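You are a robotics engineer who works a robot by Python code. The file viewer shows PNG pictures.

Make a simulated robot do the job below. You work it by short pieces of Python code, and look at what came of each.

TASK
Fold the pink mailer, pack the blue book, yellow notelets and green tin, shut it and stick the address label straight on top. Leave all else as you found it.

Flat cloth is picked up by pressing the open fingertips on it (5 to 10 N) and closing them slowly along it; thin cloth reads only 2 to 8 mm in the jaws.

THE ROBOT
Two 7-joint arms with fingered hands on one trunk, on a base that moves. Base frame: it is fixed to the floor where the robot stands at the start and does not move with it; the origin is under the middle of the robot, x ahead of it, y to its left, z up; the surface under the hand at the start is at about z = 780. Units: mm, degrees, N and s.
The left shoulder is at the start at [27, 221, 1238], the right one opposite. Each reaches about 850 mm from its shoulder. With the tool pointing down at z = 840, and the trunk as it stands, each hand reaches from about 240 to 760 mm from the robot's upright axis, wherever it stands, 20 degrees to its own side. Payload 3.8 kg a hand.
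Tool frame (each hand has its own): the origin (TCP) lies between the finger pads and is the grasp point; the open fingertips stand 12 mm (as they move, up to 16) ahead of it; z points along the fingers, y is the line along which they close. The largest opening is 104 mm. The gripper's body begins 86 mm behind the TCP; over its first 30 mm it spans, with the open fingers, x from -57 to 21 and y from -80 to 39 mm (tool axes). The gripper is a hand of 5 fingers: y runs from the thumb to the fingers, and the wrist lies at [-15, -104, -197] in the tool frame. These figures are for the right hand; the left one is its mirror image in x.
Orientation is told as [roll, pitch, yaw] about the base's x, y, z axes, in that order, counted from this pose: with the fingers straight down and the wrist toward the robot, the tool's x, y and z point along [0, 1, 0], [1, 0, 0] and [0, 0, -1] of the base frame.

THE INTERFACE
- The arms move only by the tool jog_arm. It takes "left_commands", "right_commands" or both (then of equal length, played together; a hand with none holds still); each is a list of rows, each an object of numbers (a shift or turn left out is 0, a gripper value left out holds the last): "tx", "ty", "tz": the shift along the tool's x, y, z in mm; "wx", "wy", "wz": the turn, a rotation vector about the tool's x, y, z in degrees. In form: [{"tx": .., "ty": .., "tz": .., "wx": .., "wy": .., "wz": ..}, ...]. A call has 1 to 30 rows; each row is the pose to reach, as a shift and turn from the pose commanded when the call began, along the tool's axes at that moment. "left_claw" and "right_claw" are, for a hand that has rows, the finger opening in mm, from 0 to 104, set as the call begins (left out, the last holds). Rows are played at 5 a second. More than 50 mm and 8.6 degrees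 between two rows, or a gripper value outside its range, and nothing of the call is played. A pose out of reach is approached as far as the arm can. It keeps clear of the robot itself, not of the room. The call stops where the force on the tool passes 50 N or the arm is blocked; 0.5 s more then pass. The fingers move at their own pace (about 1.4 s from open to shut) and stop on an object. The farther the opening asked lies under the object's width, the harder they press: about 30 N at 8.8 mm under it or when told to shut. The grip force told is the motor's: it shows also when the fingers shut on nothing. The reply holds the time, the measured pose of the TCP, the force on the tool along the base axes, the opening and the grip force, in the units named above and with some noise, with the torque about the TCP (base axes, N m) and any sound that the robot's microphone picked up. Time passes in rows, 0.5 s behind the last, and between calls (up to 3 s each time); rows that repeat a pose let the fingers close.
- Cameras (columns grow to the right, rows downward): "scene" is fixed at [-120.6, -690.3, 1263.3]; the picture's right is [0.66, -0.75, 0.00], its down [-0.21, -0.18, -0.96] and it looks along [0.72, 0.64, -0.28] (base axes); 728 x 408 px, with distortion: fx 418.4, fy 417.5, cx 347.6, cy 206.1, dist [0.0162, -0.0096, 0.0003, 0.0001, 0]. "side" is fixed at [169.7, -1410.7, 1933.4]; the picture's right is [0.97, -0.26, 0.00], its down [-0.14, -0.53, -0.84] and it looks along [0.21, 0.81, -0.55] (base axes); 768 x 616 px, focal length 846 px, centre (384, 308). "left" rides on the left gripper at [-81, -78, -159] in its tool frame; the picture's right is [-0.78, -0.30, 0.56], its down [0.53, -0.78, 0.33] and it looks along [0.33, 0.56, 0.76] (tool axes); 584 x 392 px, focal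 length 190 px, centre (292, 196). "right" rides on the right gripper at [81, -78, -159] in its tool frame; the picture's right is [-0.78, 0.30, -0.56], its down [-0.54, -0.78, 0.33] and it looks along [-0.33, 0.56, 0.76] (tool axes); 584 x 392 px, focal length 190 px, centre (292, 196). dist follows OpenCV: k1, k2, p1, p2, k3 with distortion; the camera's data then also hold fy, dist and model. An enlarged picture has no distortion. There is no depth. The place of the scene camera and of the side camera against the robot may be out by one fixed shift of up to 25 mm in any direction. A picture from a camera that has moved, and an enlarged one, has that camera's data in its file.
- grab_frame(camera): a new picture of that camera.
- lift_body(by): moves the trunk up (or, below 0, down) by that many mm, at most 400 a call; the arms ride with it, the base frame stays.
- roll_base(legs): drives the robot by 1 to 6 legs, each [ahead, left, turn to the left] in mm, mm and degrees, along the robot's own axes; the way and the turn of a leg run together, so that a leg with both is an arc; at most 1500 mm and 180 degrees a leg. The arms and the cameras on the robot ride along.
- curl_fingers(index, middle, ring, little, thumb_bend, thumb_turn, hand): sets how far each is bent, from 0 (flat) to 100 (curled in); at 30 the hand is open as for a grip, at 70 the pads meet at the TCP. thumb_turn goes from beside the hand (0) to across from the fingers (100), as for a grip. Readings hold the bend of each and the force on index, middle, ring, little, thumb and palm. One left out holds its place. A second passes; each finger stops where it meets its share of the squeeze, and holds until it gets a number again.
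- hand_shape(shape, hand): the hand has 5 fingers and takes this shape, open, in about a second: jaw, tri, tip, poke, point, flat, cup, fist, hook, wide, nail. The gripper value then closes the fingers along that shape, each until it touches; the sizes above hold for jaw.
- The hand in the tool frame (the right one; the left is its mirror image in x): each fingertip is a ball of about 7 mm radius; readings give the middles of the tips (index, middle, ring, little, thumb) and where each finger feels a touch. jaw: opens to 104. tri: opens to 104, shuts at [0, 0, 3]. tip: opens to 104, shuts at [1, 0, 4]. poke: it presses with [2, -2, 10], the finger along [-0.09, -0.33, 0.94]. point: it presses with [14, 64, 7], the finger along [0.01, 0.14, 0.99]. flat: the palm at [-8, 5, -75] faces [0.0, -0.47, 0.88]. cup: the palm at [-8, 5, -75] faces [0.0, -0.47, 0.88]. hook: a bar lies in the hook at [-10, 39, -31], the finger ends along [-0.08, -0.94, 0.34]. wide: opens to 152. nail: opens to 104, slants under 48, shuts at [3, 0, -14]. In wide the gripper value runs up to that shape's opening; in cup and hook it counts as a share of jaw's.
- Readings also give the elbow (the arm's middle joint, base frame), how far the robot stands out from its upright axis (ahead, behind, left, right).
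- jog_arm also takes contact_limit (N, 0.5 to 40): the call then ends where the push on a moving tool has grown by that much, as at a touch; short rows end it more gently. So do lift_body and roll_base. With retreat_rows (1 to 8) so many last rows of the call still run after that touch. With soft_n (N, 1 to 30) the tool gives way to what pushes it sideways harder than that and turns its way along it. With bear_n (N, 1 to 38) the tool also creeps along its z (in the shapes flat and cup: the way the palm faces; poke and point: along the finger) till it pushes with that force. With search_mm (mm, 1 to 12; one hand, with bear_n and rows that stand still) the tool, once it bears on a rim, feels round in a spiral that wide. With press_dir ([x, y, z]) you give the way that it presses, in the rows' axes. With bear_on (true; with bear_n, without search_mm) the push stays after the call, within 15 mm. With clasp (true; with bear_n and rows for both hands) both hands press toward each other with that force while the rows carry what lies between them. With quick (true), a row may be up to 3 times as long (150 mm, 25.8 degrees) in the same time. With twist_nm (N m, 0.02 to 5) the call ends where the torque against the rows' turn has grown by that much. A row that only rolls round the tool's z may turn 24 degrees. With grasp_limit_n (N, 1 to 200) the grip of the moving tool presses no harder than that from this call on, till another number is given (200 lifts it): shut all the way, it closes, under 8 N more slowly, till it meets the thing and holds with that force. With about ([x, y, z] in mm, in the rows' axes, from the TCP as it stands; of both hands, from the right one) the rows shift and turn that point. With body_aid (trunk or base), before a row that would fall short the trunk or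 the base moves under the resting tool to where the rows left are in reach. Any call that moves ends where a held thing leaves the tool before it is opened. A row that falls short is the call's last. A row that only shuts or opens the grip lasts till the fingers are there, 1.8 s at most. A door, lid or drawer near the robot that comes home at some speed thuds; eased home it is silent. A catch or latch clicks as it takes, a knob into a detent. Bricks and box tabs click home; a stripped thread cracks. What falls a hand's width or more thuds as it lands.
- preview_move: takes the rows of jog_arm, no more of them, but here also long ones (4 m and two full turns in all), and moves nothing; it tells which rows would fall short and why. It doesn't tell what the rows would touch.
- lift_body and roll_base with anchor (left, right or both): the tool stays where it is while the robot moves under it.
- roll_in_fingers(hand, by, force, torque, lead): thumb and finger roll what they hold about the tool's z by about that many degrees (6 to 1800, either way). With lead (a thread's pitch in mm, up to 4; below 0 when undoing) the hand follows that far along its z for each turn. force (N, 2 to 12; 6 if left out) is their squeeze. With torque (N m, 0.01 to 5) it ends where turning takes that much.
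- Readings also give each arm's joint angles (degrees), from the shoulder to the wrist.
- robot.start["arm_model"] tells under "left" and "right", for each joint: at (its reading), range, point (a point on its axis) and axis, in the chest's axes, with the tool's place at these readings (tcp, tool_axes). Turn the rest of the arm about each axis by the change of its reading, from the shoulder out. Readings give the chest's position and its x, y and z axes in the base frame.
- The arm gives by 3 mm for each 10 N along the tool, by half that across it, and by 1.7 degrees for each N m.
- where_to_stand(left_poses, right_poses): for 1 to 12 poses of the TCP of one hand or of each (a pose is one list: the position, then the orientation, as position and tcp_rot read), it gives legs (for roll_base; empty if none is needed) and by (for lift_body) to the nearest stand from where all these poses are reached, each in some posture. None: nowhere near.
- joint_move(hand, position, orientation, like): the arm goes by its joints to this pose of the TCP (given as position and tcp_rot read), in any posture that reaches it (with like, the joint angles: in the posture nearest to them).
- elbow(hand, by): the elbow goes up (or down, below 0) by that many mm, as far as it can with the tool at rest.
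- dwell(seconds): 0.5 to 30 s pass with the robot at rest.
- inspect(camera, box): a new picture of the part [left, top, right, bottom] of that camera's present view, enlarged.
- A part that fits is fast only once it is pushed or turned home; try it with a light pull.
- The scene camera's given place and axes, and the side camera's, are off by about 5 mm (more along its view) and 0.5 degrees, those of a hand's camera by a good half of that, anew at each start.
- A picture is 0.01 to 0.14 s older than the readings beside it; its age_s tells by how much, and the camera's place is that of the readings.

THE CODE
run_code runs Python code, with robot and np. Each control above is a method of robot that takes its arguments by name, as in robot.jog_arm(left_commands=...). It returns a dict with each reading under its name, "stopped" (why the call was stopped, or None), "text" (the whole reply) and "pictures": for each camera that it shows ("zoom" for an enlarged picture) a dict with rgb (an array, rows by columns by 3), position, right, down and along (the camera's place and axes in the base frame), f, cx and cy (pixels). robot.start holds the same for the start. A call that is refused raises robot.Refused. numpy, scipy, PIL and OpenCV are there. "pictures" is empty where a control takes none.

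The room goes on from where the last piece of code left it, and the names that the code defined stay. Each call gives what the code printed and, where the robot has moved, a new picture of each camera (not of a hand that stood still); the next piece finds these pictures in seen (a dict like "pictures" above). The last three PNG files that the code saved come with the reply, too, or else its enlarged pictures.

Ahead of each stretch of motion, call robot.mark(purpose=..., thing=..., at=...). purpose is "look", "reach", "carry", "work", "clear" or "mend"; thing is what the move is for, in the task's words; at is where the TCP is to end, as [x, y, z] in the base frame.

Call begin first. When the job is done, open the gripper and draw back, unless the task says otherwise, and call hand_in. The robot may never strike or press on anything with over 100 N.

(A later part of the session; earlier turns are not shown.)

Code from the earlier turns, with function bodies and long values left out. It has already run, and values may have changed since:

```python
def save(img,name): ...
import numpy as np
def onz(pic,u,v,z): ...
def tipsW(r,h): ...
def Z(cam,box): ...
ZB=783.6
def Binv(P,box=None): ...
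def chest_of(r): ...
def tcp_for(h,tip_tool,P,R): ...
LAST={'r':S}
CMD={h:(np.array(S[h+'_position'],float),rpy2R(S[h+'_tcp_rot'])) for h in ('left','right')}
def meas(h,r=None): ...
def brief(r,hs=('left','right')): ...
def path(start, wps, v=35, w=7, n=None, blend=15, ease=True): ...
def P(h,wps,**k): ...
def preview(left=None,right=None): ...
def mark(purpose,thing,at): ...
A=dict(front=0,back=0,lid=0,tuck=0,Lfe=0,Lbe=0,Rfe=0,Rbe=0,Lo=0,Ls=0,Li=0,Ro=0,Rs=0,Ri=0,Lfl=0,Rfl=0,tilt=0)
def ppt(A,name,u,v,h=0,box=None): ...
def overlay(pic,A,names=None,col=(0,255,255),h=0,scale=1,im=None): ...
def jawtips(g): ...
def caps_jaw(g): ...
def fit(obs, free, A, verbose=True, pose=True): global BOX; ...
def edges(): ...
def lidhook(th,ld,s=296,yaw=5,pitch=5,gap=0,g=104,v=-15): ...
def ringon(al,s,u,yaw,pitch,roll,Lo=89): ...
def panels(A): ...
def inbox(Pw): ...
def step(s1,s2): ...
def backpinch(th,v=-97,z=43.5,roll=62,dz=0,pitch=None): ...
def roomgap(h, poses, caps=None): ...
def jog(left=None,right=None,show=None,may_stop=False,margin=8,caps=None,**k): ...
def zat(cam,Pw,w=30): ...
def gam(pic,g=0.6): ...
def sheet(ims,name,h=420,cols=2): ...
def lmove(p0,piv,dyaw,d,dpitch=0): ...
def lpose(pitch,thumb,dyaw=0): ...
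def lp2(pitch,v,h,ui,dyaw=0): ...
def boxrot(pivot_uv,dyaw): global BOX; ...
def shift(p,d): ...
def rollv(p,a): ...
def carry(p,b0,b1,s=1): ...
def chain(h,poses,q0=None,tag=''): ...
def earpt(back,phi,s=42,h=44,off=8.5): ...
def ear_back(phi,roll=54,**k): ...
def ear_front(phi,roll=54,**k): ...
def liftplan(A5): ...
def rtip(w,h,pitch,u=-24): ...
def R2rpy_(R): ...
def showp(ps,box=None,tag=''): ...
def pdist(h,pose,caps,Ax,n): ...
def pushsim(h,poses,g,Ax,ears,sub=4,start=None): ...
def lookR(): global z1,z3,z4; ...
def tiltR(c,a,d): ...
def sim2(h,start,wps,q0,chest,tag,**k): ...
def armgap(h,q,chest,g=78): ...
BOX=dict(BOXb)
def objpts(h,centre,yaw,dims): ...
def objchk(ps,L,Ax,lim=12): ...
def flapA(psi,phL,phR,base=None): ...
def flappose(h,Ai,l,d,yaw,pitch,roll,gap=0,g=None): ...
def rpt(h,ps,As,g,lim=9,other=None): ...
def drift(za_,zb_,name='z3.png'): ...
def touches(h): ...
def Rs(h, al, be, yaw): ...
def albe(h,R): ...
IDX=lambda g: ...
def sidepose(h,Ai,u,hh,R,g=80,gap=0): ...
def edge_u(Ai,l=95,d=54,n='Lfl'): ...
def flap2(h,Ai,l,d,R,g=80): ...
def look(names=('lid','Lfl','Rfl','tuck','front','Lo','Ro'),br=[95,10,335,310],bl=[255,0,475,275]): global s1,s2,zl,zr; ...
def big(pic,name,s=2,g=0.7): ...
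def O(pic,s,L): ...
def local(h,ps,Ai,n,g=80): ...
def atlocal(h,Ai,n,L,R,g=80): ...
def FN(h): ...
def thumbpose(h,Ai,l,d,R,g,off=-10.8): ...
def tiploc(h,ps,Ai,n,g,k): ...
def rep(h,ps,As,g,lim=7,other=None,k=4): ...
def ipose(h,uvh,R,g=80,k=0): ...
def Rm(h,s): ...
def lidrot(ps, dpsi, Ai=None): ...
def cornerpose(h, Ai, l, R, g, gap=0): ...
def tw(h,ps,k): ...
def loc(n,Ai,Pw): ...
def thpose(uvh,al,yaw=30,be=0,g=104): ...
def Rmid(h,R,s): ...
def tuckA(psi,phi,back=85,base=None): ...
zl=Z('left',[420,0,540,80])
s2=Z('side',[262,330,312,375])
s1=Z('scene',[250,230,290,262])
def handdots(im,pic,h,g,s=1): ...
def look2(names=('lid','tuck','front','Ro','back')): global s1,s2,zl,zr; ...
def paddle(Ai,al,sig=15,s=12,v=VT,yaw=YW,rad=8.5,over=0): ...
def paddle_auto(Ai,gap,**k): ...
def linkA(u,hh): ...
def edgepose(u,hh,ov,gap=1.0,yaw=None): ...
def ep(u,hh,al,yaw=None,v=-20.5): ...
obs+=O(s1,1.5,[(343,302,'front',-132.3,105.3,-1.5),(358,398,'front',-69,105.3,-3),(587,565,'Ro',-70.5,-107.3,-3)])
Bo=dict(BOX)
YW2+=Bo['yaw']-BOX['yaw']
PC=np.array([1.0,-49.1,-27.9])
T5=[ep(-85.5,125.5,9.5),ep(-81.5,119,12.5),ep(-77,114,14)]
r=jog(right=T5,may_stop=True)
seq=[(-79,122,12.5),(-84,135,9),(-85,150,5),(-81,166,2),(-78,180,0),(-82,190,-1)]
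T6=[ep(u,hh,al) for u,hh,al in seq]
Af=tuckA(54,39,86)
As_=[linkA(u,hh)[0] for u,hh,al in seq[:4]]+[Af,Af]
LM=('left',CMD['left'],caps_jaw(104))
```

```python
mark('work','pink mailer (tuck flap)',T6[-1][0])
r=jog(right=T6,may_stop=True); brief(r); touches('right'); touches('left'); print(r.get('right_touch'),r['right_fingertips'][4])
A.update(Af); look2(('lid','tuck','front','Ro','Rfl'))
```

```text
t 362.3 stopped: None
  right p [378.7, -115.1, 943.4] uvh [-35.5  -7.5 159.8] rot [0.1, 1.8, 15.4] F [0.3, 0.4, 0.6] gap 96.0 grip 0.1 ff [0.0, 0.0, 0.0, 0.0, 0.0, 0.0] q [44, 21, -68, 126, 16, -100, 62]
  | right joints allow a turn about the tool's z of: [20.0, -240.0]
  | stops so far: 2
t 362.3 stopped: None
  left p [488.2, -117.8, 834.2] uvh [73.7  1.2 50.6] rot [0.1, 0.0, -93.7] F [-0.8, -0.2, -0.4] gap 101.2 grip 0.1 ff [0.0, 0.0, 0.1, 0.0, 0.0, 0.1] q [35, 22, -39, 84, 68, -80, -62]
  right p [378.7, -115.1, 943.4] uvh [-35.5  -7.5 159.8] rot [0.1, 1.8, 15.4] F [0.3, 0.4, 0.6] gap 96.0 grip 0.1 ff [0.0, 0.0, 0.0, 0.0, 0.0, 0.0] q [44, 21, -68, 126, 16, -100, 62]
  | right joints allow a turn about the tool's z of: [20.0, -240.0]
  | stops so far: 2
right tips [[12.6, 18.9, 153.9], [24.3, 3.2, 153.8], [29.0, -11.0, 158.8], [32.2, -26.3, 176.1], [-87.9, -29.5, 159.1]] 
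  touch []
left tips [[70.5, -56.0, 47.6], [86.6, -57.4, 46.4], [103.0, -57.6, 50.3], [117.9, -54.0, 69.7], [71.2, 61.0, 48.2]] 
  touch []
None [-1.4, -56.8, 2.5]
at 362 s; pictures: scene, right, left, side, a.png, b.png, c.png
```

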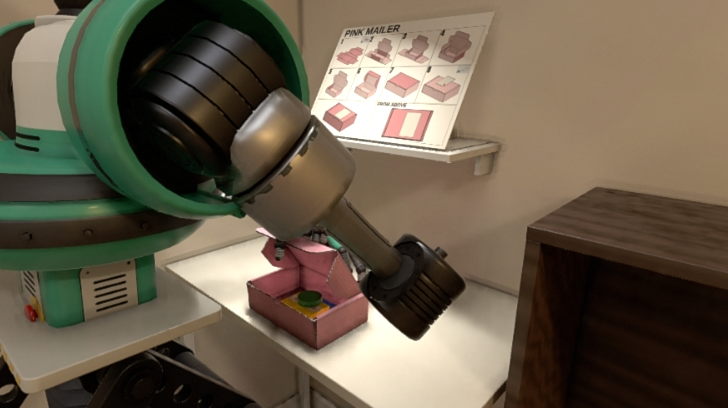

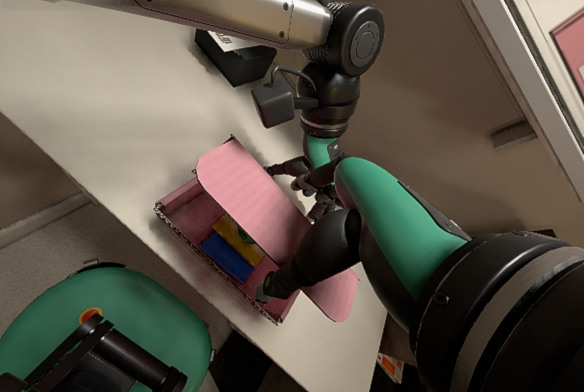

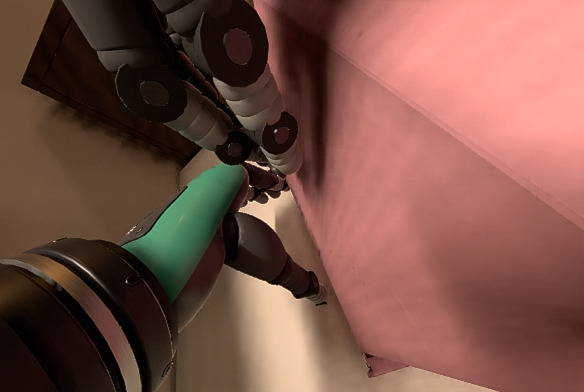

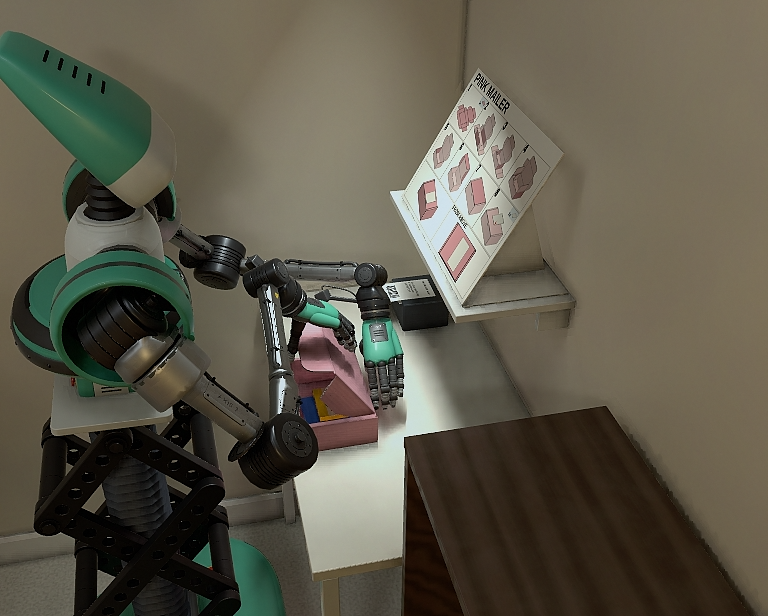

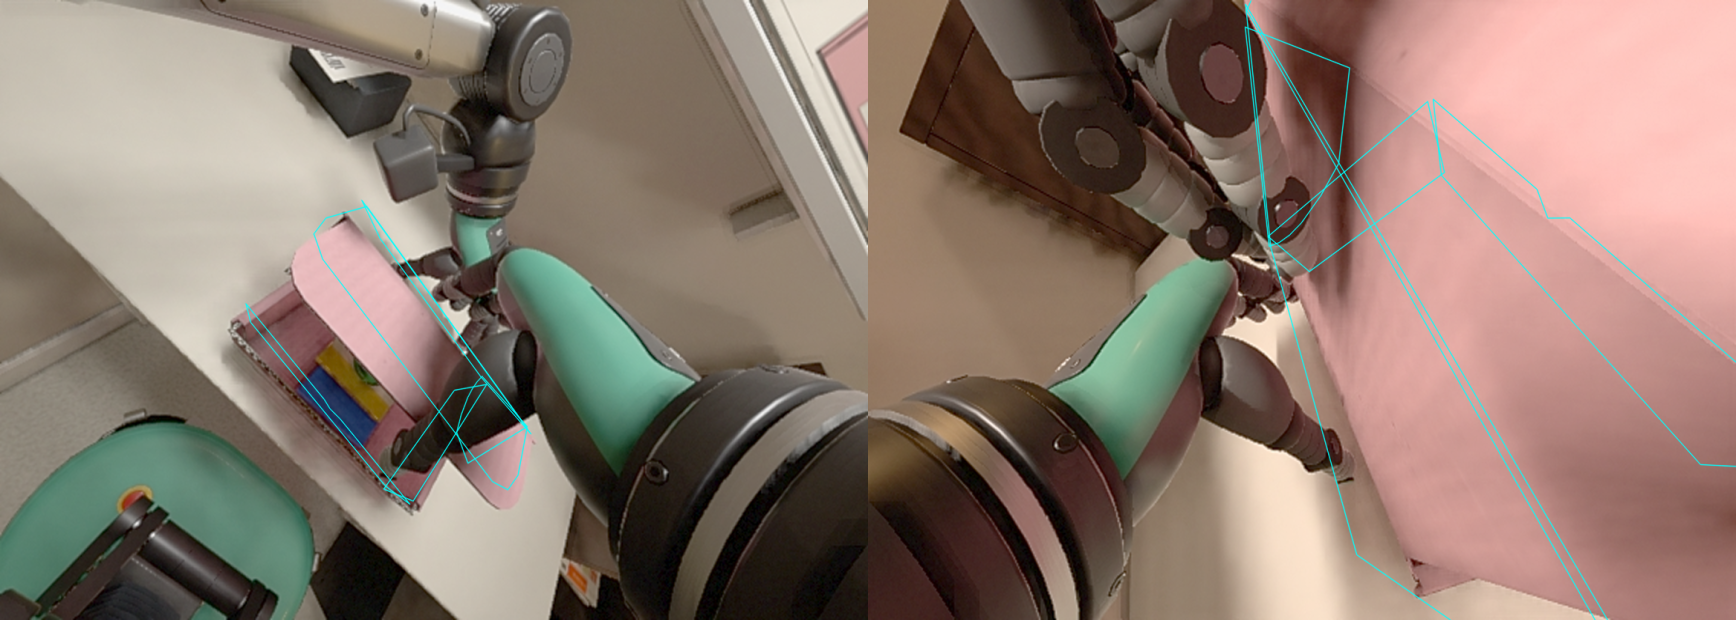

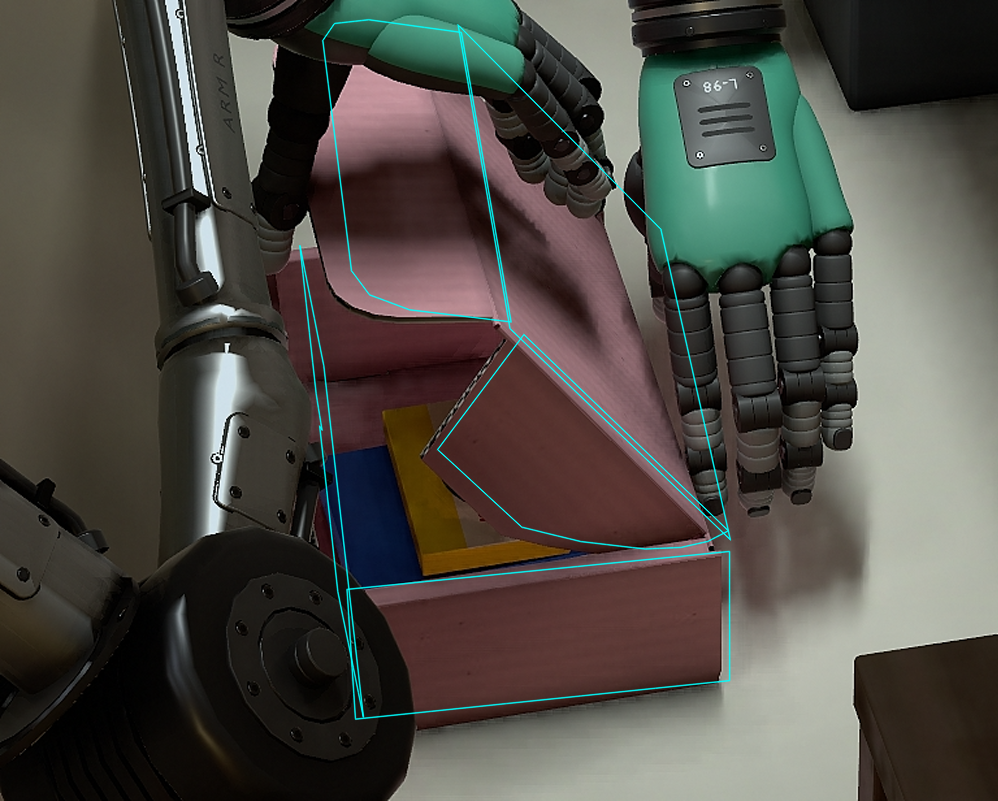

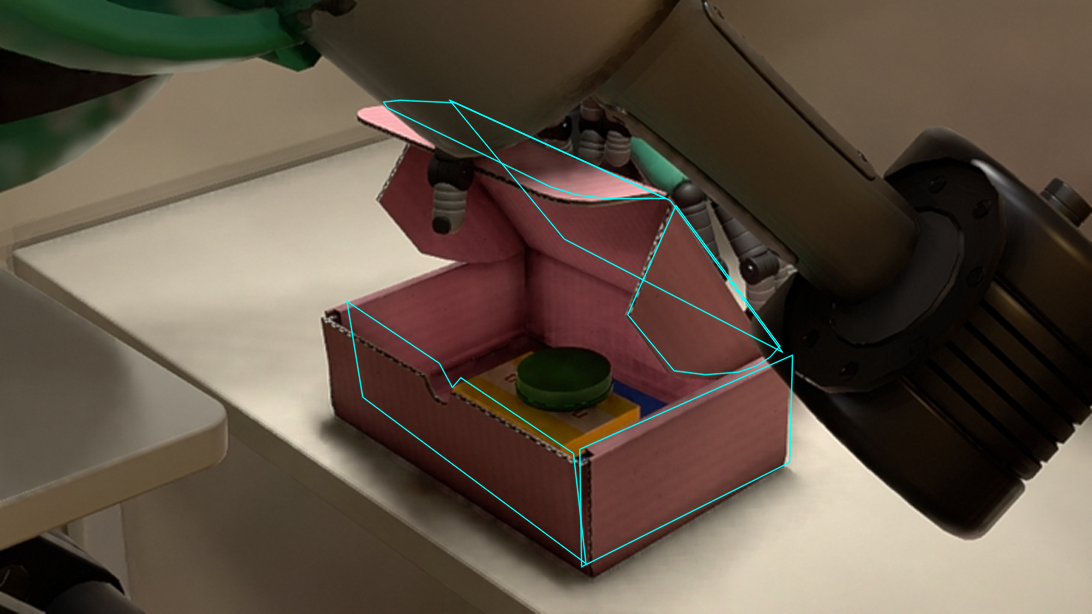

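```python
obs=O(s2,1.3,[(720,680,'Ro',70.5,-107.3,-3),(722,551,'Ro',70.5,-171.5,-3),(496,324,'lid',266,-96.5,-3),(423,457,'Rfl',241,-150.5,-1.5),(706,536,'lid',131.7,-96.5,-1.5),(380,319,'tuck',303,-92,-1.5)])
obs+=O(s1,1.5,[(322,319,'front',-132.3,105.3,-1.5),(333,415,'front',-69,105.3,-3),(593,575,'Ro',-70.5,-107.3,-3),(591,456,'Ro',-70.5,-171.5,-3),(786,467,'Ro',70.5,-107.3,-3),(377,198,'Lfl',241,150.5,-1.5),(424,253,'Lfl',191,150.5,0),(627,315,'Rfl',241,-150.5,-1.5),(671,197,'lid',266,-96.5,-1.5),(527,331,'base',67.5,100.3,0),(358,117,'tuck',321,80,-1.5)])
fit(obs,['lid','back','tuck','Lfl','Rfl','front'],A); print('psi',180-A['lid']-A['back'])
touches('right'); touches('left')
zr=Z('right',[140,115,380,345])
save(overlay(gam(zr),A,['lid','tuck','front','Lo'],scale=2),'a.png'); save(overlay(s1,A,['lid','tuck','front','Ro','Rfl','Lfl'],scale=1.5),'b.png'); save(overlay(gam(zl),A,['lid','tuck','Lo'],scale=2),'c.png')
```

```text
c [ 403.5 -112.7] yaw -1.5 {'lid': np.float64(32.2), 'back': np.float64(91.5), 'tuck': np.float64(46.8), 'Lfl': np.float64(85.5), 'Rfl': np.float64(85.2), 'front': np.float64(84.1)} err [0.8 0.2 2.3 0.9 0.6 5.  0.9 1.5 1.9 2.  1.8 0.6 1.  0.6 1.8 2.6 0.2]
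psi 56.26593292363188
right tips [[25.3, 19.6, 153.9], [35.6, 3.0, 153.8], [39.3, -11.5, 158.8], [41.3, -27.0, 176.1], [-78.7, -20.9, 159.1]] 
  touch []
left tips [[77.1, -59.6, 47.6], [93.1, -62.2, 46.4], [109.5, -63.7, 50.3], [124.5, -61.2, 69.7], [86.9, 57.0, 48.2]] 
  touch []
at 362 s; pictures: a.png, b.png, c.png
```

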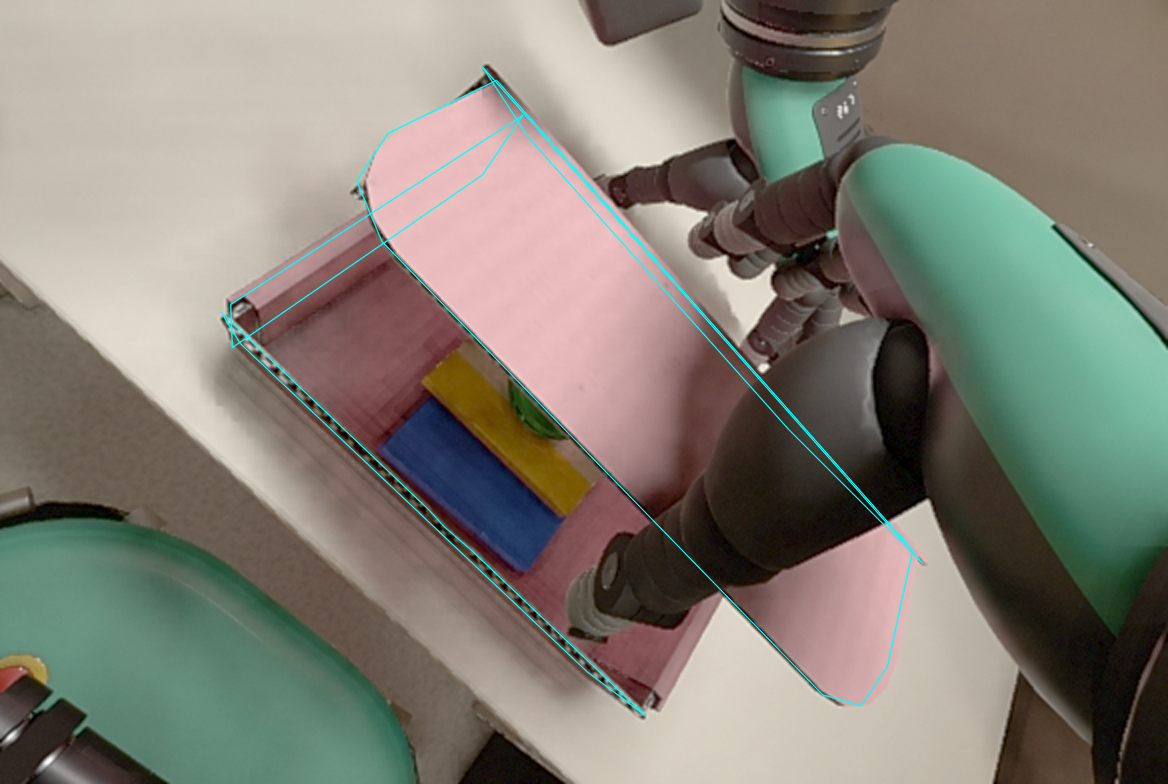

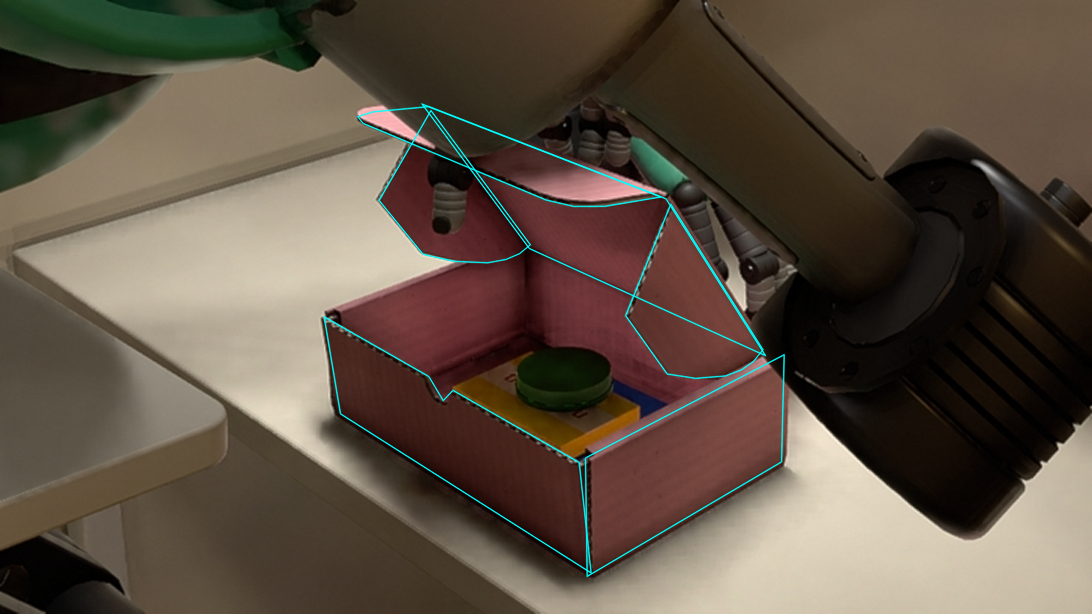

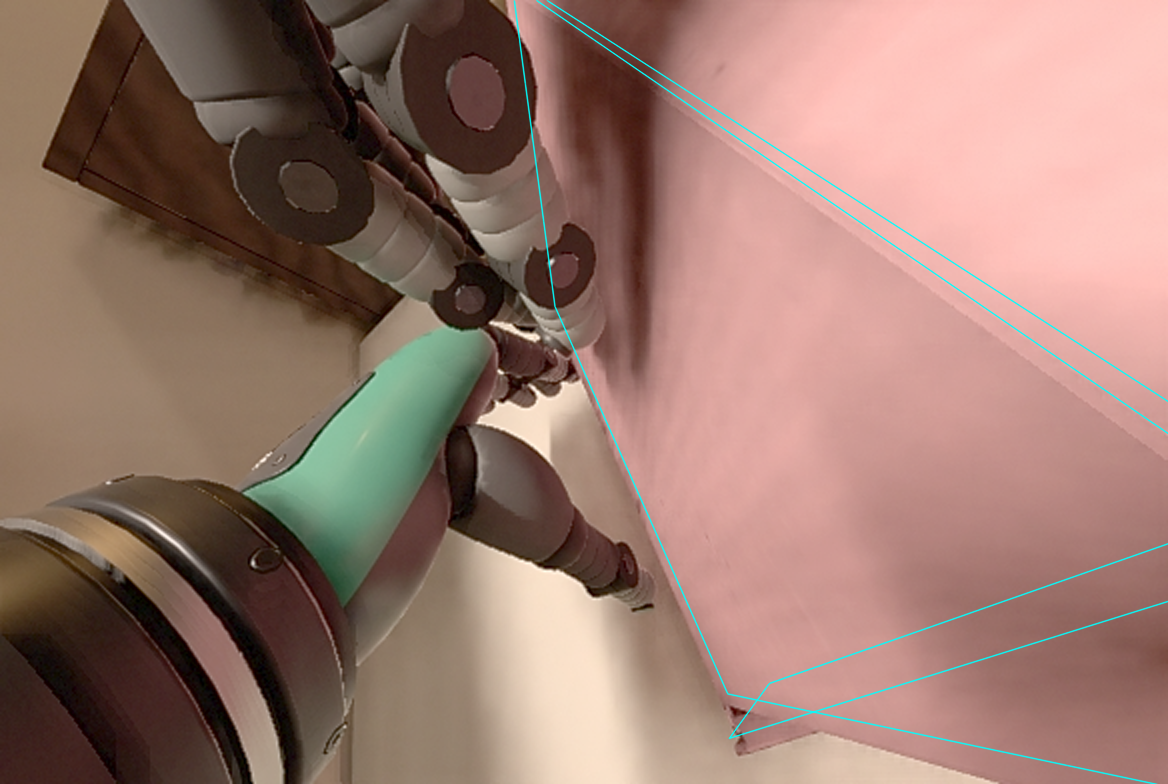

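```python
for px in [(380,452),(517,572)]: print('book front corner',Binv(onz(zr,px[0]/2,px[1]/2,ZB+12)).round(1))
ch=chest_of(LAST['r']); YW2=24; G2=78
BS=ipose('left',(77.5,-59,49),Rs('left',-12,0,87),104,0)
LB=P('left',[BS],n=4); rep('left',LB,[A]*4,104,10); qL=chain('left',LB); print(roomgap('left',LB))
LM=('left',BS,caps_jaw(104))
UP=thpose((-83,-21,198),-3,YW2); T7=P('right',[thpose((-83,-21,175),-1,YW2),UP],n=4); rep('right',T7,[A]*4,104,10,other=[('left',p,caps_jaw(104)) for p in LB])
FC2=[c for c in caps_jaw(G2) if not c[0].startswith('thumb')]
def facepose(Ai,d,over,al,v=-15,g=G2,rad=7):
    R=Rs('right',al,0,YW2); return (tcp_for('right',jawtips(g)[4],ppt(Ai,'tuck',266+d,v,-3-rad+over),R),R)
seq=[(56.3,46.8,42,0,-6),(51,52,42,0.7,-7),(46,58,41.5,2,-7),(41,66,41,3.5,-5),(37,76,40.5,6,-1),(33.5,87,40,7,4),(30.5,97,39,7,9),(28,104,38.5,7,12),(25,106,38.5,7,14),(22,104,38.5,6,15),(19.5,100,38.5,5,15)]
At=[tuckA(p,f,92.5) for p,f,*_ in seq]
T8=[facepose(a,s[2],s[3],s[4]) for a,s in zip(At,seq)]
T8a=path(UP,[ipose('right',(-62,-18,200),Rs('right',-5,0,YW2),G2,4),facepose(At[0],42,-6,-6)],n=3)
rep('right',T8a+T8,[At[0]]*3+At,G2,9,other=[LM]*14)
for a in At: print(Binv(ppt(a,'tuck',322.5,0,-3)).round(0)[[0,2]],end=' ')
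chain('right',T7+T8a+T8); print(roomgap('right',T7+T8a+T8))
_=preview(right=T7+T8a+T8,left=LB+[BS]*(len(T8a+T8)))
```

```text
book front corner [-63.1  34.   12. ]
book front corner [-60.1 -45.2  12. ]
0 th [86. 57. 48.] ix [ 77. -62.  47.] {'index2|back': 0.4, 'indextip|back': 0.5, 'index2|lid': 1.0, 'thumb1|lid': 7.4, 'thumb1|back': 7.5, 'thumbtip|back': 8.1}
1 th [82. 58. 49.] ix [ 77. -61.  48.] {'indextip|back': 0.8, 'index2|back': 1.4, 'index2|lid': 2.1, 'thumbtip|back': 4.7, 'thumb1|lid': 6.4, 'thumb1|back': 6.6}
2 th [79. 60. 50.] ix [ 77. -59.  49.] {'indextip|back': 1.2, 'thumbtip|back': 1.3, 'index2|back': 2.4, 'index2|lid': 3.3, 'thumb1|lid': 5.6, 'thumb1|back': 5.9}
3 th [78. 60. 50.] ix [ 77. -59.  49.] {'thumbtip|back': 0.2, 'indextip|back': 1.3, 'index2|back': 2.8, 'index2|lid': 3.5, 'thumb1|lid': 5.3, 'thumb1|back': 5.6}
 4 elbow [ 228.  133. 1011.] [ 242.  145. 1018.] q [ 39.  18. -38.  75.  71. -86. -55.] margin [102.  41. 108.  61.  93.  29. 111.] err 0.0 maxstep 3.0
{'cab': (337.1, 'middle1', 0), 'shelf': (51.3, 'wmotor', 0), 'wallL': (155.1, 'elbow', 0), 'wallB': (168.7, 'wmotor', 3), 'disp': (157.4, 'wmotor', 3), 'table': (113.7, 'palm', 3)}
0 th [-83. -21. 163.] ix [ 28.  23. 159.] {'thumb1|tuck': 2.7, 'ringtip|OTHER palm': 24.6}
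1 th [-83. -21. 172.] ix [ 25.  30. 169.] {'thumb1|tuck': 7.1, 'index1|OTHER cam': 25.5}
2 th [-83. -21. 191.] ix [ 23.  33. 186.] {'index2|OTHER cam': 23.2}
3 th [-83. -21. 198.] ix [ 23.  33. 191.] {'index2|OTHER cam': 23.0}
0 th [-65. -17. 199.] ix [ 17.  26. 192.] {'thumbtip|tuck': 7.1, 'index1|OTHER cam': 20.4}
1 th [-52. -16. 196.] ix [ 30.  28. 187.] {'thumbtip|tuck': 5.7, 'index1|OTHER cam': 17.9}
2 th [-47. -15. 194.] ix [ 35.  28. 184.] {'thumbtip|tuck': 4.7, 'index1|OTHER cam': 17.7}
3 th [-48. -15. 188.] ix [ 34.  28. 179.] {'thumbtip|tuck': -1.3, 'index1|OTHER cam': 18.1}
4 th [-60. -15. 173.] ix [ 21.  29. 162.] {'thumbtip|tuck': -2.0, 'index1|OTHER cam': 21.1}
5 th [-69. -15. 155.] ix [ 13.  29. 144.] {'thumbtip|tuck': -3.3, 'index1|OTHER cam': 27.7}
6 th [-74. -15. 136.] ix [  8.  28. 128.] {'thumbtip|tuck': -4.8, 'indextip|lid': 3.7, 'middletip|lid': 7.6}
7 th [-74. -15. 118.] ix [  8.  28. 116.] {'thumbtip|tuck': -7.3, 'indextip|lid': 0.5, 'middletip|lid': 4.3, 'thumb1|tuck': 6.4}
8 th [-71. -15. 104.] ix [ 12.  28. 109.] {'thumbtip|tuck': -8.3, 'indextip|lid': 1.1, 'thumb1|tuck': 2.7, 'middletip|lid': 5.0}
9 th [-66. -15.  94.] ix [ 15.  29. 106.] {'thumbtip|tuck': -8.3, 'thumb1|tuck': 0.1, 'indextip|lid': 4.2, 'thumb1|lid': 8.2, 'middletip|lid': 8.4}
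10 th [-63. -15.  87.] ix [ 17.  29. 103.] {'thumbtip|tuck': -8.3, 'thumb1|tuck': -2.1, 'thumb1|lid': 4.0, 'indextip|lid': 5.8}
11 th [-63. -15.  80.] ix [17. 29. 99.] {'thumbtip|tuck': -8.3, 'thumb1|tuck': -3.1, 'thumb1|lid': 2.2, 'indextip|lid': 4.9}
12 th [-66. -15.  74.] ix [13. 29. 94.] {'thumbtip|tuck': -7.3, 'thumb1|tuck': -2.1, 'indextip|lid': 2.1, 'thumb1|lid': 3.2, 'thumbtip|front': 6.1, 'middletip|lid': 6.1}
13 th [-70. -15.  69.] ix [ 9. 29. 89.] {'thumbtip|tuck': -6.3, 'indextip|lid': -1.4, 'thumb1|tuck': -0.6, 'thumbtip|front': -0.4, 'middletip|lid': 2.4, 'thumb1|lid': 5.1}
[-64. 184.] [-75. 166.] [-83. 147.] [-87. 127.] [-86. 108.] [-81.  91.] [-73.  78.] [-67.  70.] [-66.  62.] [-68.  56.] [-71.  50.]  18 elbow [ 216. -489. 1007.] [ 271. -455. 1041.] q [ 37.  27. -83. 123. -12. -82.  64.] margin [103.  42.  64.  16. 135.  14. 108.] err 0.0 maxstep 7.0
{'cab': (98.3, 'elbow', 6), 'shelf': (131.7, 'little1', 6), 'wallL': (413.5, 'cam', 0), 'wallB': (308.3, 'littletip', 6), 'disp': (243.5, 'indextip', 15), 'table': (156.3, 'palm', 17)}
preview: every row is in reach
left fingertips at the last pose, as now bent (base frame): [[480.0, -171.0, 834.0], [496.0, -173.0, 830.0], [513.0, -173.0, 830.0], [532.0, -170.0, 846.0], [483.0, -54.0, 835.0]]
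right fingertips at the last pose, as now bent (base frame): [[422.0, -78.0, 874.0], [431.0, -92.0, 877.0], [437.0, -107.0, 882.0], [435.0, -123.0, 901.0], [323.0, -129.0, 850.0]]
at 362 s; pictures: scene, side
```

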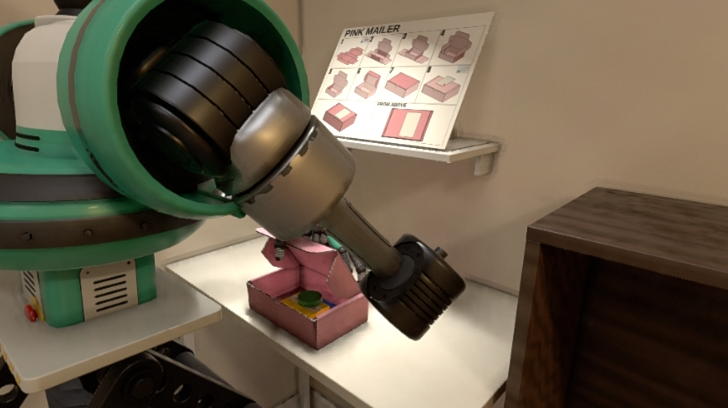

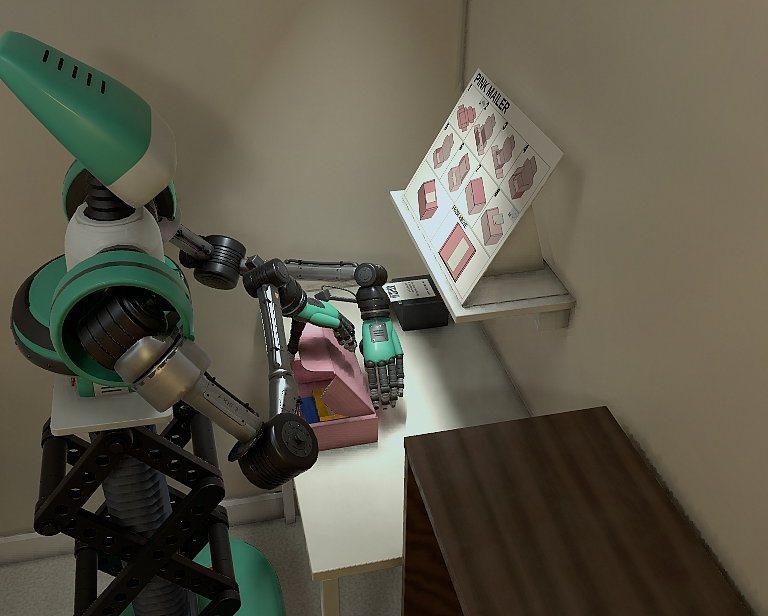

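```python
mark('reach','pink mailer (tuck flap)',T8[0][0])
r=jog(right=T7,left=LB,may_stop=True); touches('right'); touches('left')
mark('work','pink mailer (tuck flap)',T8[-1][0])
r=jog(right=T8a+T8[:6],right_claw=G2,may_stop=True,caps=caps_jaw(G2)); brief(r); touches('right'); touches('left'); print(r.get('right_touch'),r['right_fingertips'])
A.update(At[5]); look2(('lid','tuck','front','Ro','Rfl'))
```

```text
t 363.6 stopped: None
  left p [485.9, -113.1, 836.5] uvh [82.4  1.8 52.9] rot [-12.1, 0.7, -88.4] F [-0.7, 0.3, -0.5] gap 101.2 grip 0.0 ff [0.1, 0.0, 0.1, 0.0, 0.1, 0.0] q [39, 18, -38, 76, 71, -86, -55]
  right p [375.4, -107.6, 981.9] uvh [-28.2   4.4 198.3] rot [1.3, 2.8, 22.7] F [1.4, -0.8, 0.5] gap 98.9 grip 0.1 ff [0.0, 0.0, 0.0, 0.0, 0.1, 0.0] q [47, 19, -64, 128, 25, -101, 56]
  | left joints allow a turn about the tool's z of: [60.0, -50.0]
  | right joints allow a turn about the tool's z of: [20.0, -230.0]
  | stops so far: 2
right tips [[22.2, 32.9, 192.3], [30.7, 18.1, 191.0], [36.3, 4.1, 195.7], [40.7, -11.2, 212.7], [-81.9, -19.4, 199.4]] 
  touch []
left tips [[79.4, -55.4, 50.4], [95.0, -56.5, 45.9], [111.9, -56.5, 46.2], [130.4, -52.6, 62.0], [78.4, 61.6, 51.3]] 
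  touch []
t 365.9 stopped: None
  right p [374.5, -106.2, 893.4] uvh [-29.2   5.8 109.8] rot [-1.7, -3.2, 22.7] F [-3.5, 0.0, 2.8] gap 79.5 grip 0.0 ff [0.0, 0.1, 0.0, 0.0, 3.9, 0.1] q [39, 24, -75, 124, 7, -88, 59]
  | right joints allow a turn about the tool's z of: [40.0, -240.0]
  | stops so far: 2
t 365.9 stopped: None
  left p [486.1, -113.1, 836.6] uvh [82.6  1.8 53. ] rot [-12.0, 0.7, -88.4] F [2.1, 0.8, 0.4] gap 101.2 grip 0.2 ff [1.0, 0.1, 0.0, 0.0, 0.5, 0.1] q [39, 18, -38, 75, 71, -86, -55]
  right p [374.5, -106.2, 893.4] uvh [-29.2   5.8 109.8] rot [-1.7, -3.2, 22.7] F [-3.5, 0.0, 2.8] gap 79.5 grip 0.0 ff [0.0, 0.1, 0.0, 0.0, 3.9, 0.1] q [39, 24, -75, 124, 7, -88, 59]
  | right joints allow a turn about the tool's z of: [40.0, -240.0]
  | stops so far: 2
right tips [[10.7, 29.7, 108.2], [17.1, 14.6, 108.8], [25.5, 0.5, 113.1], [30.6, -13.8, 127.8], [-76.6, -16.0, 104.6]] 
  touch [None, None, None, None, [-72.6, -15.5, 100.3]]
left tips [[80.8, -55.4, 50.2], [95.2, -56.5, 46.0], [112.1, -56.5, 46.4], [130.6, -52.6, 62.2], [78.6, 61.6, 51.4]] 
  touch [[73.5, -55.9, 50.0], None, None, None, [71.8, 61.2, 52.6]]
[None, None, None, None, [-1.4, -48.8, 6.8]] [[5.6, 46.0, 4.0], [-10.8, 45.7, 3.9], [-27.2, 47.8, 0.2], [-42.8, 47.4, -14.1], [-0.3, -52.4, 2.3]]
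at 366 s; pictures: scene, right, left, side, a.png, b.png, c.png
```

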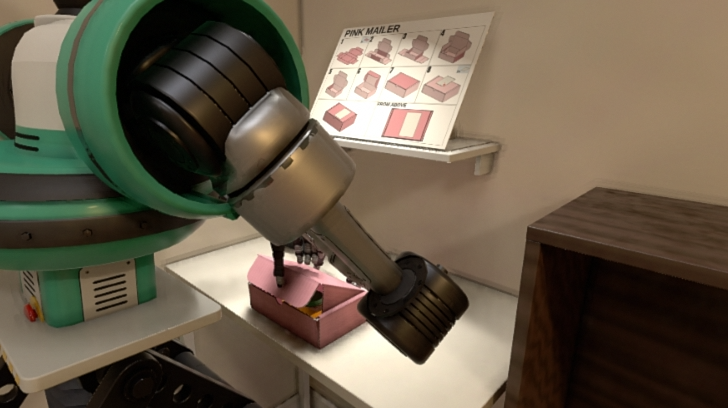

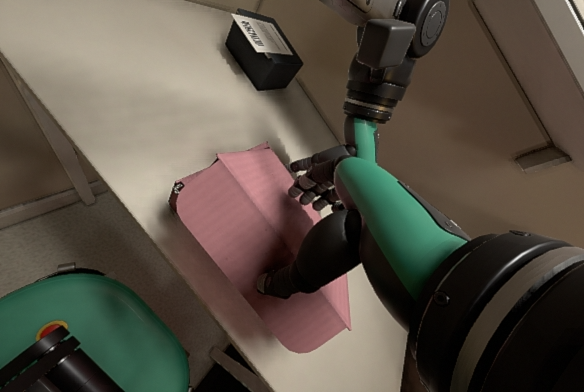

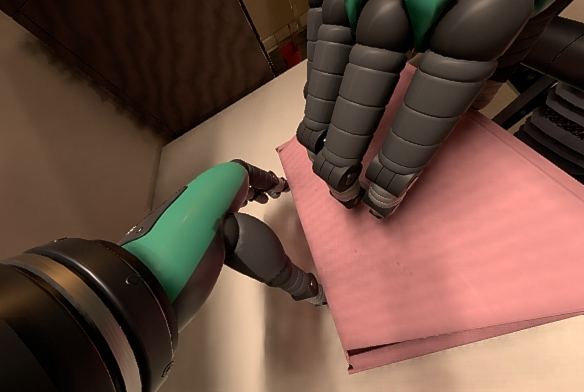

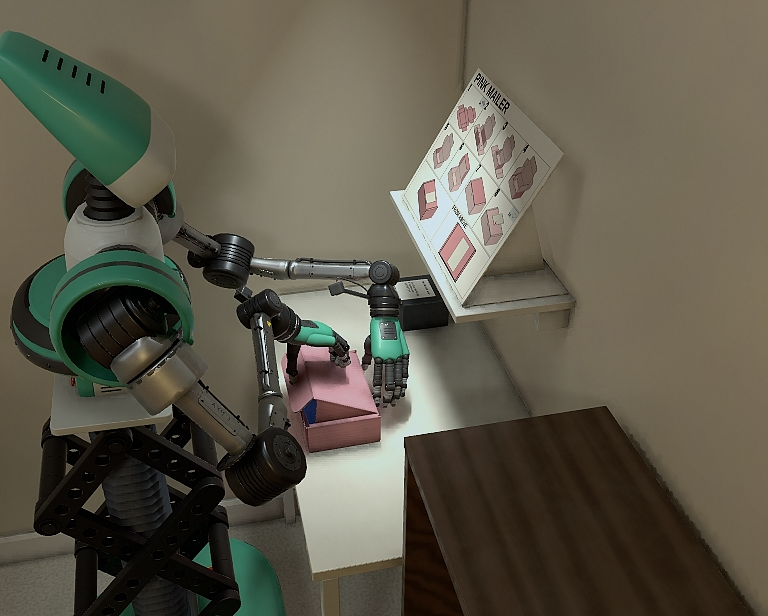

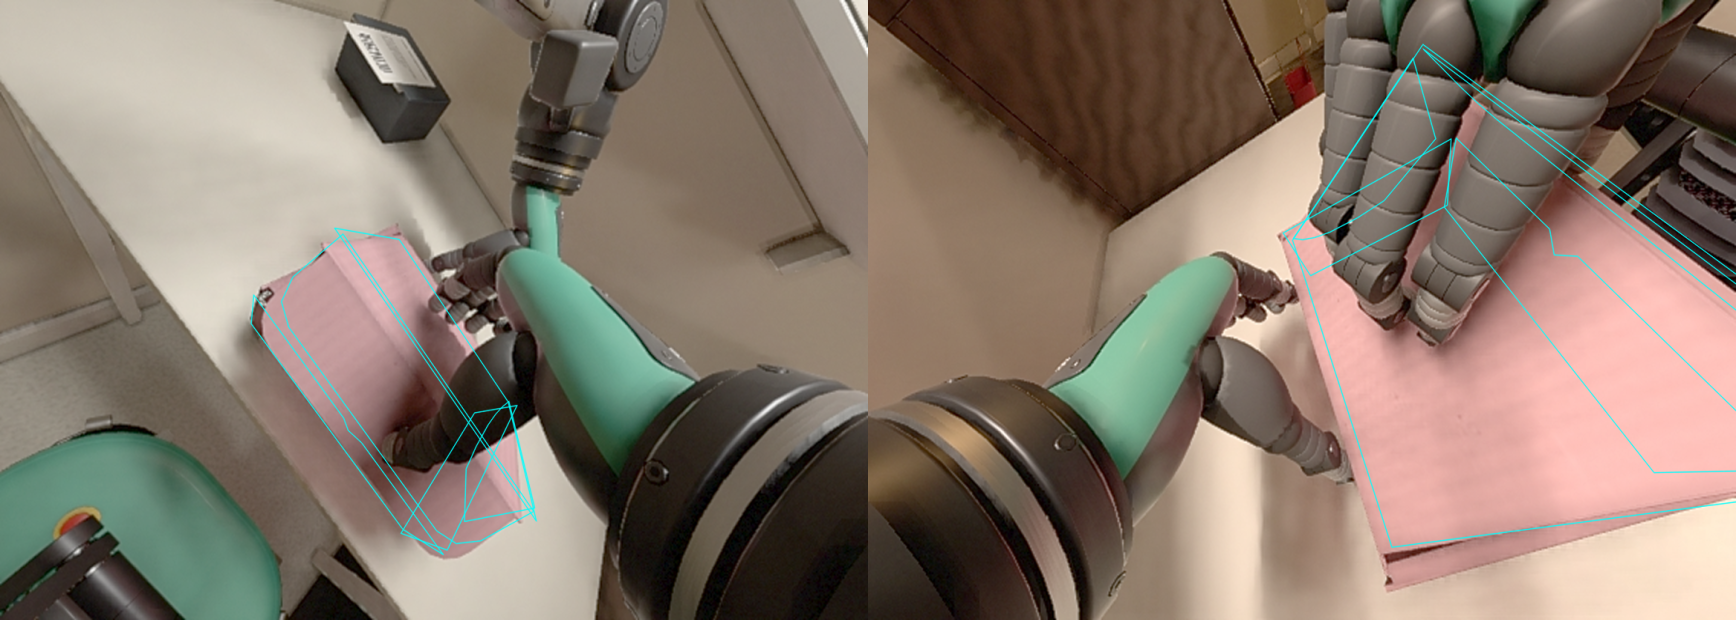

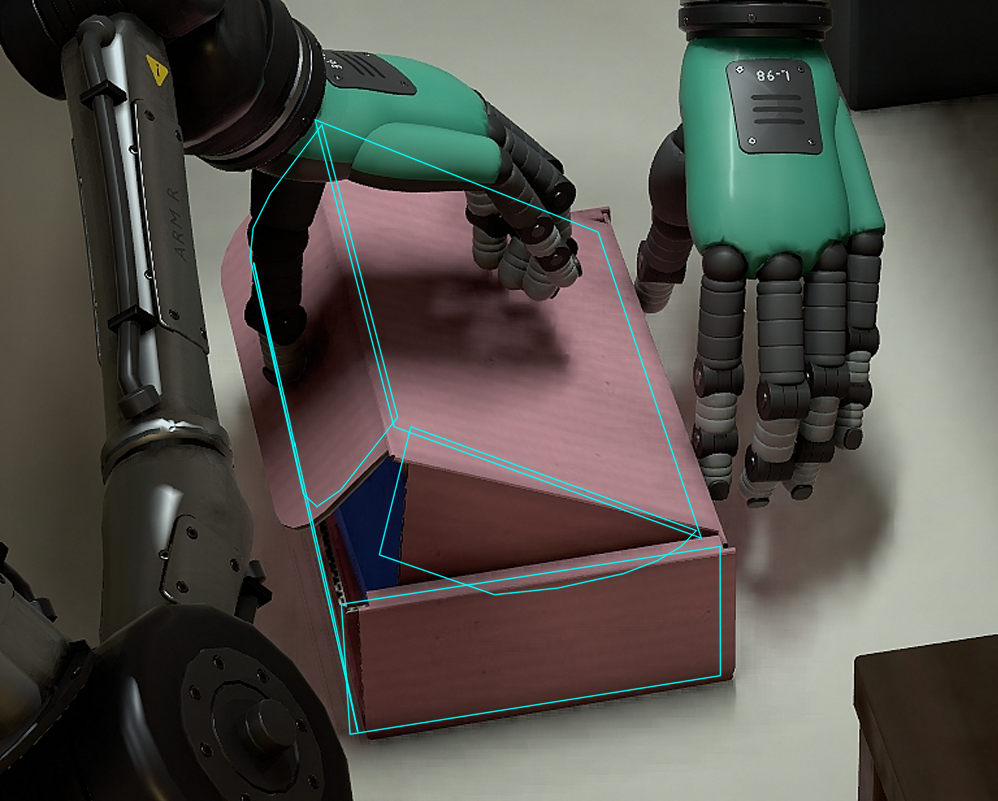

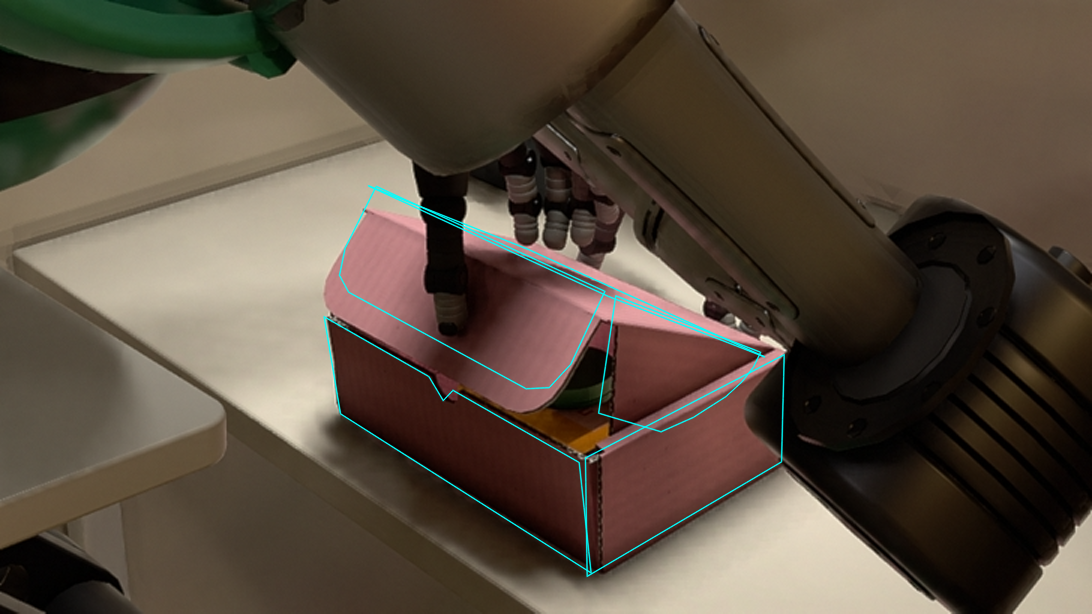

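```python
obs=O(s2,1.3,[(734,677,'Ro',70.5,-107.3,-3),(735,549,'Ro',70.5,-171.5,-3),(346,607,'front',-132.3,-105.3,-1.5),(366,738,'Ro',-70.5,-107.3,-3),(391,456,'lid',266,-96.5,-3),(717,532,'lid',131.7,-96.5,-1.5),(608,208,'Lo',70.5,171.5,-3),(280,522,'tuck',322.5,-73,-3)])
obs+=O(s1,1.5,[(364,210,'lid',266,96.5,-3),(602,320,'lid',266,-96.5,-3),(601,570,'Ro',-70.5,-107.3,-3),(598,452,'Ro',-70.5,-171.5,-3),(340,413,'front',-69,105.3,-3),(512,410,'tuck',322.5,-73,-1.5)])
fit(obs,['lid','back','tuck'],A); print('psi',180-A['lid']-A['back'])
touches('right'); touches('left')
r=LAST['r']; pt=meas('right')[0]+meas('right')[1]@np.array(r['right_touch'][4]); print('touch on tuck',(loc('tuck',A,pt)-[266,0,0]).round(1),'tip',(loc('tuck',A,tipsW(r,'right')[4])-[266,0,0]).round(1))
print('hinge',Binv(ppt(A,'lid',131.7,0,-1.5)).round(1),'front top',Binv(ppt(A,'front',-132.3,30,0)).round(1),'crease',Binv(ppt(A,'lid',266,0,-1.5)).round(1),'edge',Binv(ppt(A,'tuck',322.5,0,-1.5)).round(1))
zr=Z('right',[155,125,375,365])
save(overlay(gam(zr),A,['lid','tuck','front','Lo'],scale=2),'a.png'); save(overlay(s1,A,['lid','tuck','front','Ro','Rfl'],scale=1.5),'b.png'); save(overlay(s2,A,['lid','tuck','front','Ro'],scale=1.3),'c.png')
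```

```text
c [ 407.8 -112.5] yaw -0.86 {'lid': np.float64(61.4), 'back': np.float64(92.5), 'tuck': np.float64(74.6)} err [0.6 0.7 1.2 0.1 0.6 0.5 1.9 0.8 0.9 1.8 1.9 1.8 0.8 3. ]
psi 26.11558505892529
right tips [[6.7, 29.3, 108.2], [13.0, 14.1, 108.8], [21.2, -0.1, 113.1], [26.1, -14.4, 127.8], [-81.1, -15.4, 104.6]] 
  touch [None, None, None, None, [-77.1, -15.0, 100.3]]
left tips [[75.9, -56.6, 50.2], [90.3, -57.9, 46.0], [107.2, -58.1, 46.4], [125.7, -54.3, 62.2], [75.0, 60.4, 51.4]] 
  touch [[68.6, -57.0, 50.0], None, None, None, [68.2, 60.1, 52.6]]
touch on tuck [ 30.  -15.   -5.4] tip [ 29.5 -15.4 -11.2]
hinge [66.3  0.  61.1] front top [-74.   30.   61.6] crease [-54.3   0.  120.3] edge [-91.7  -0.   77.9]
at 366 s; pictures: a.png, b.png, c.png
```

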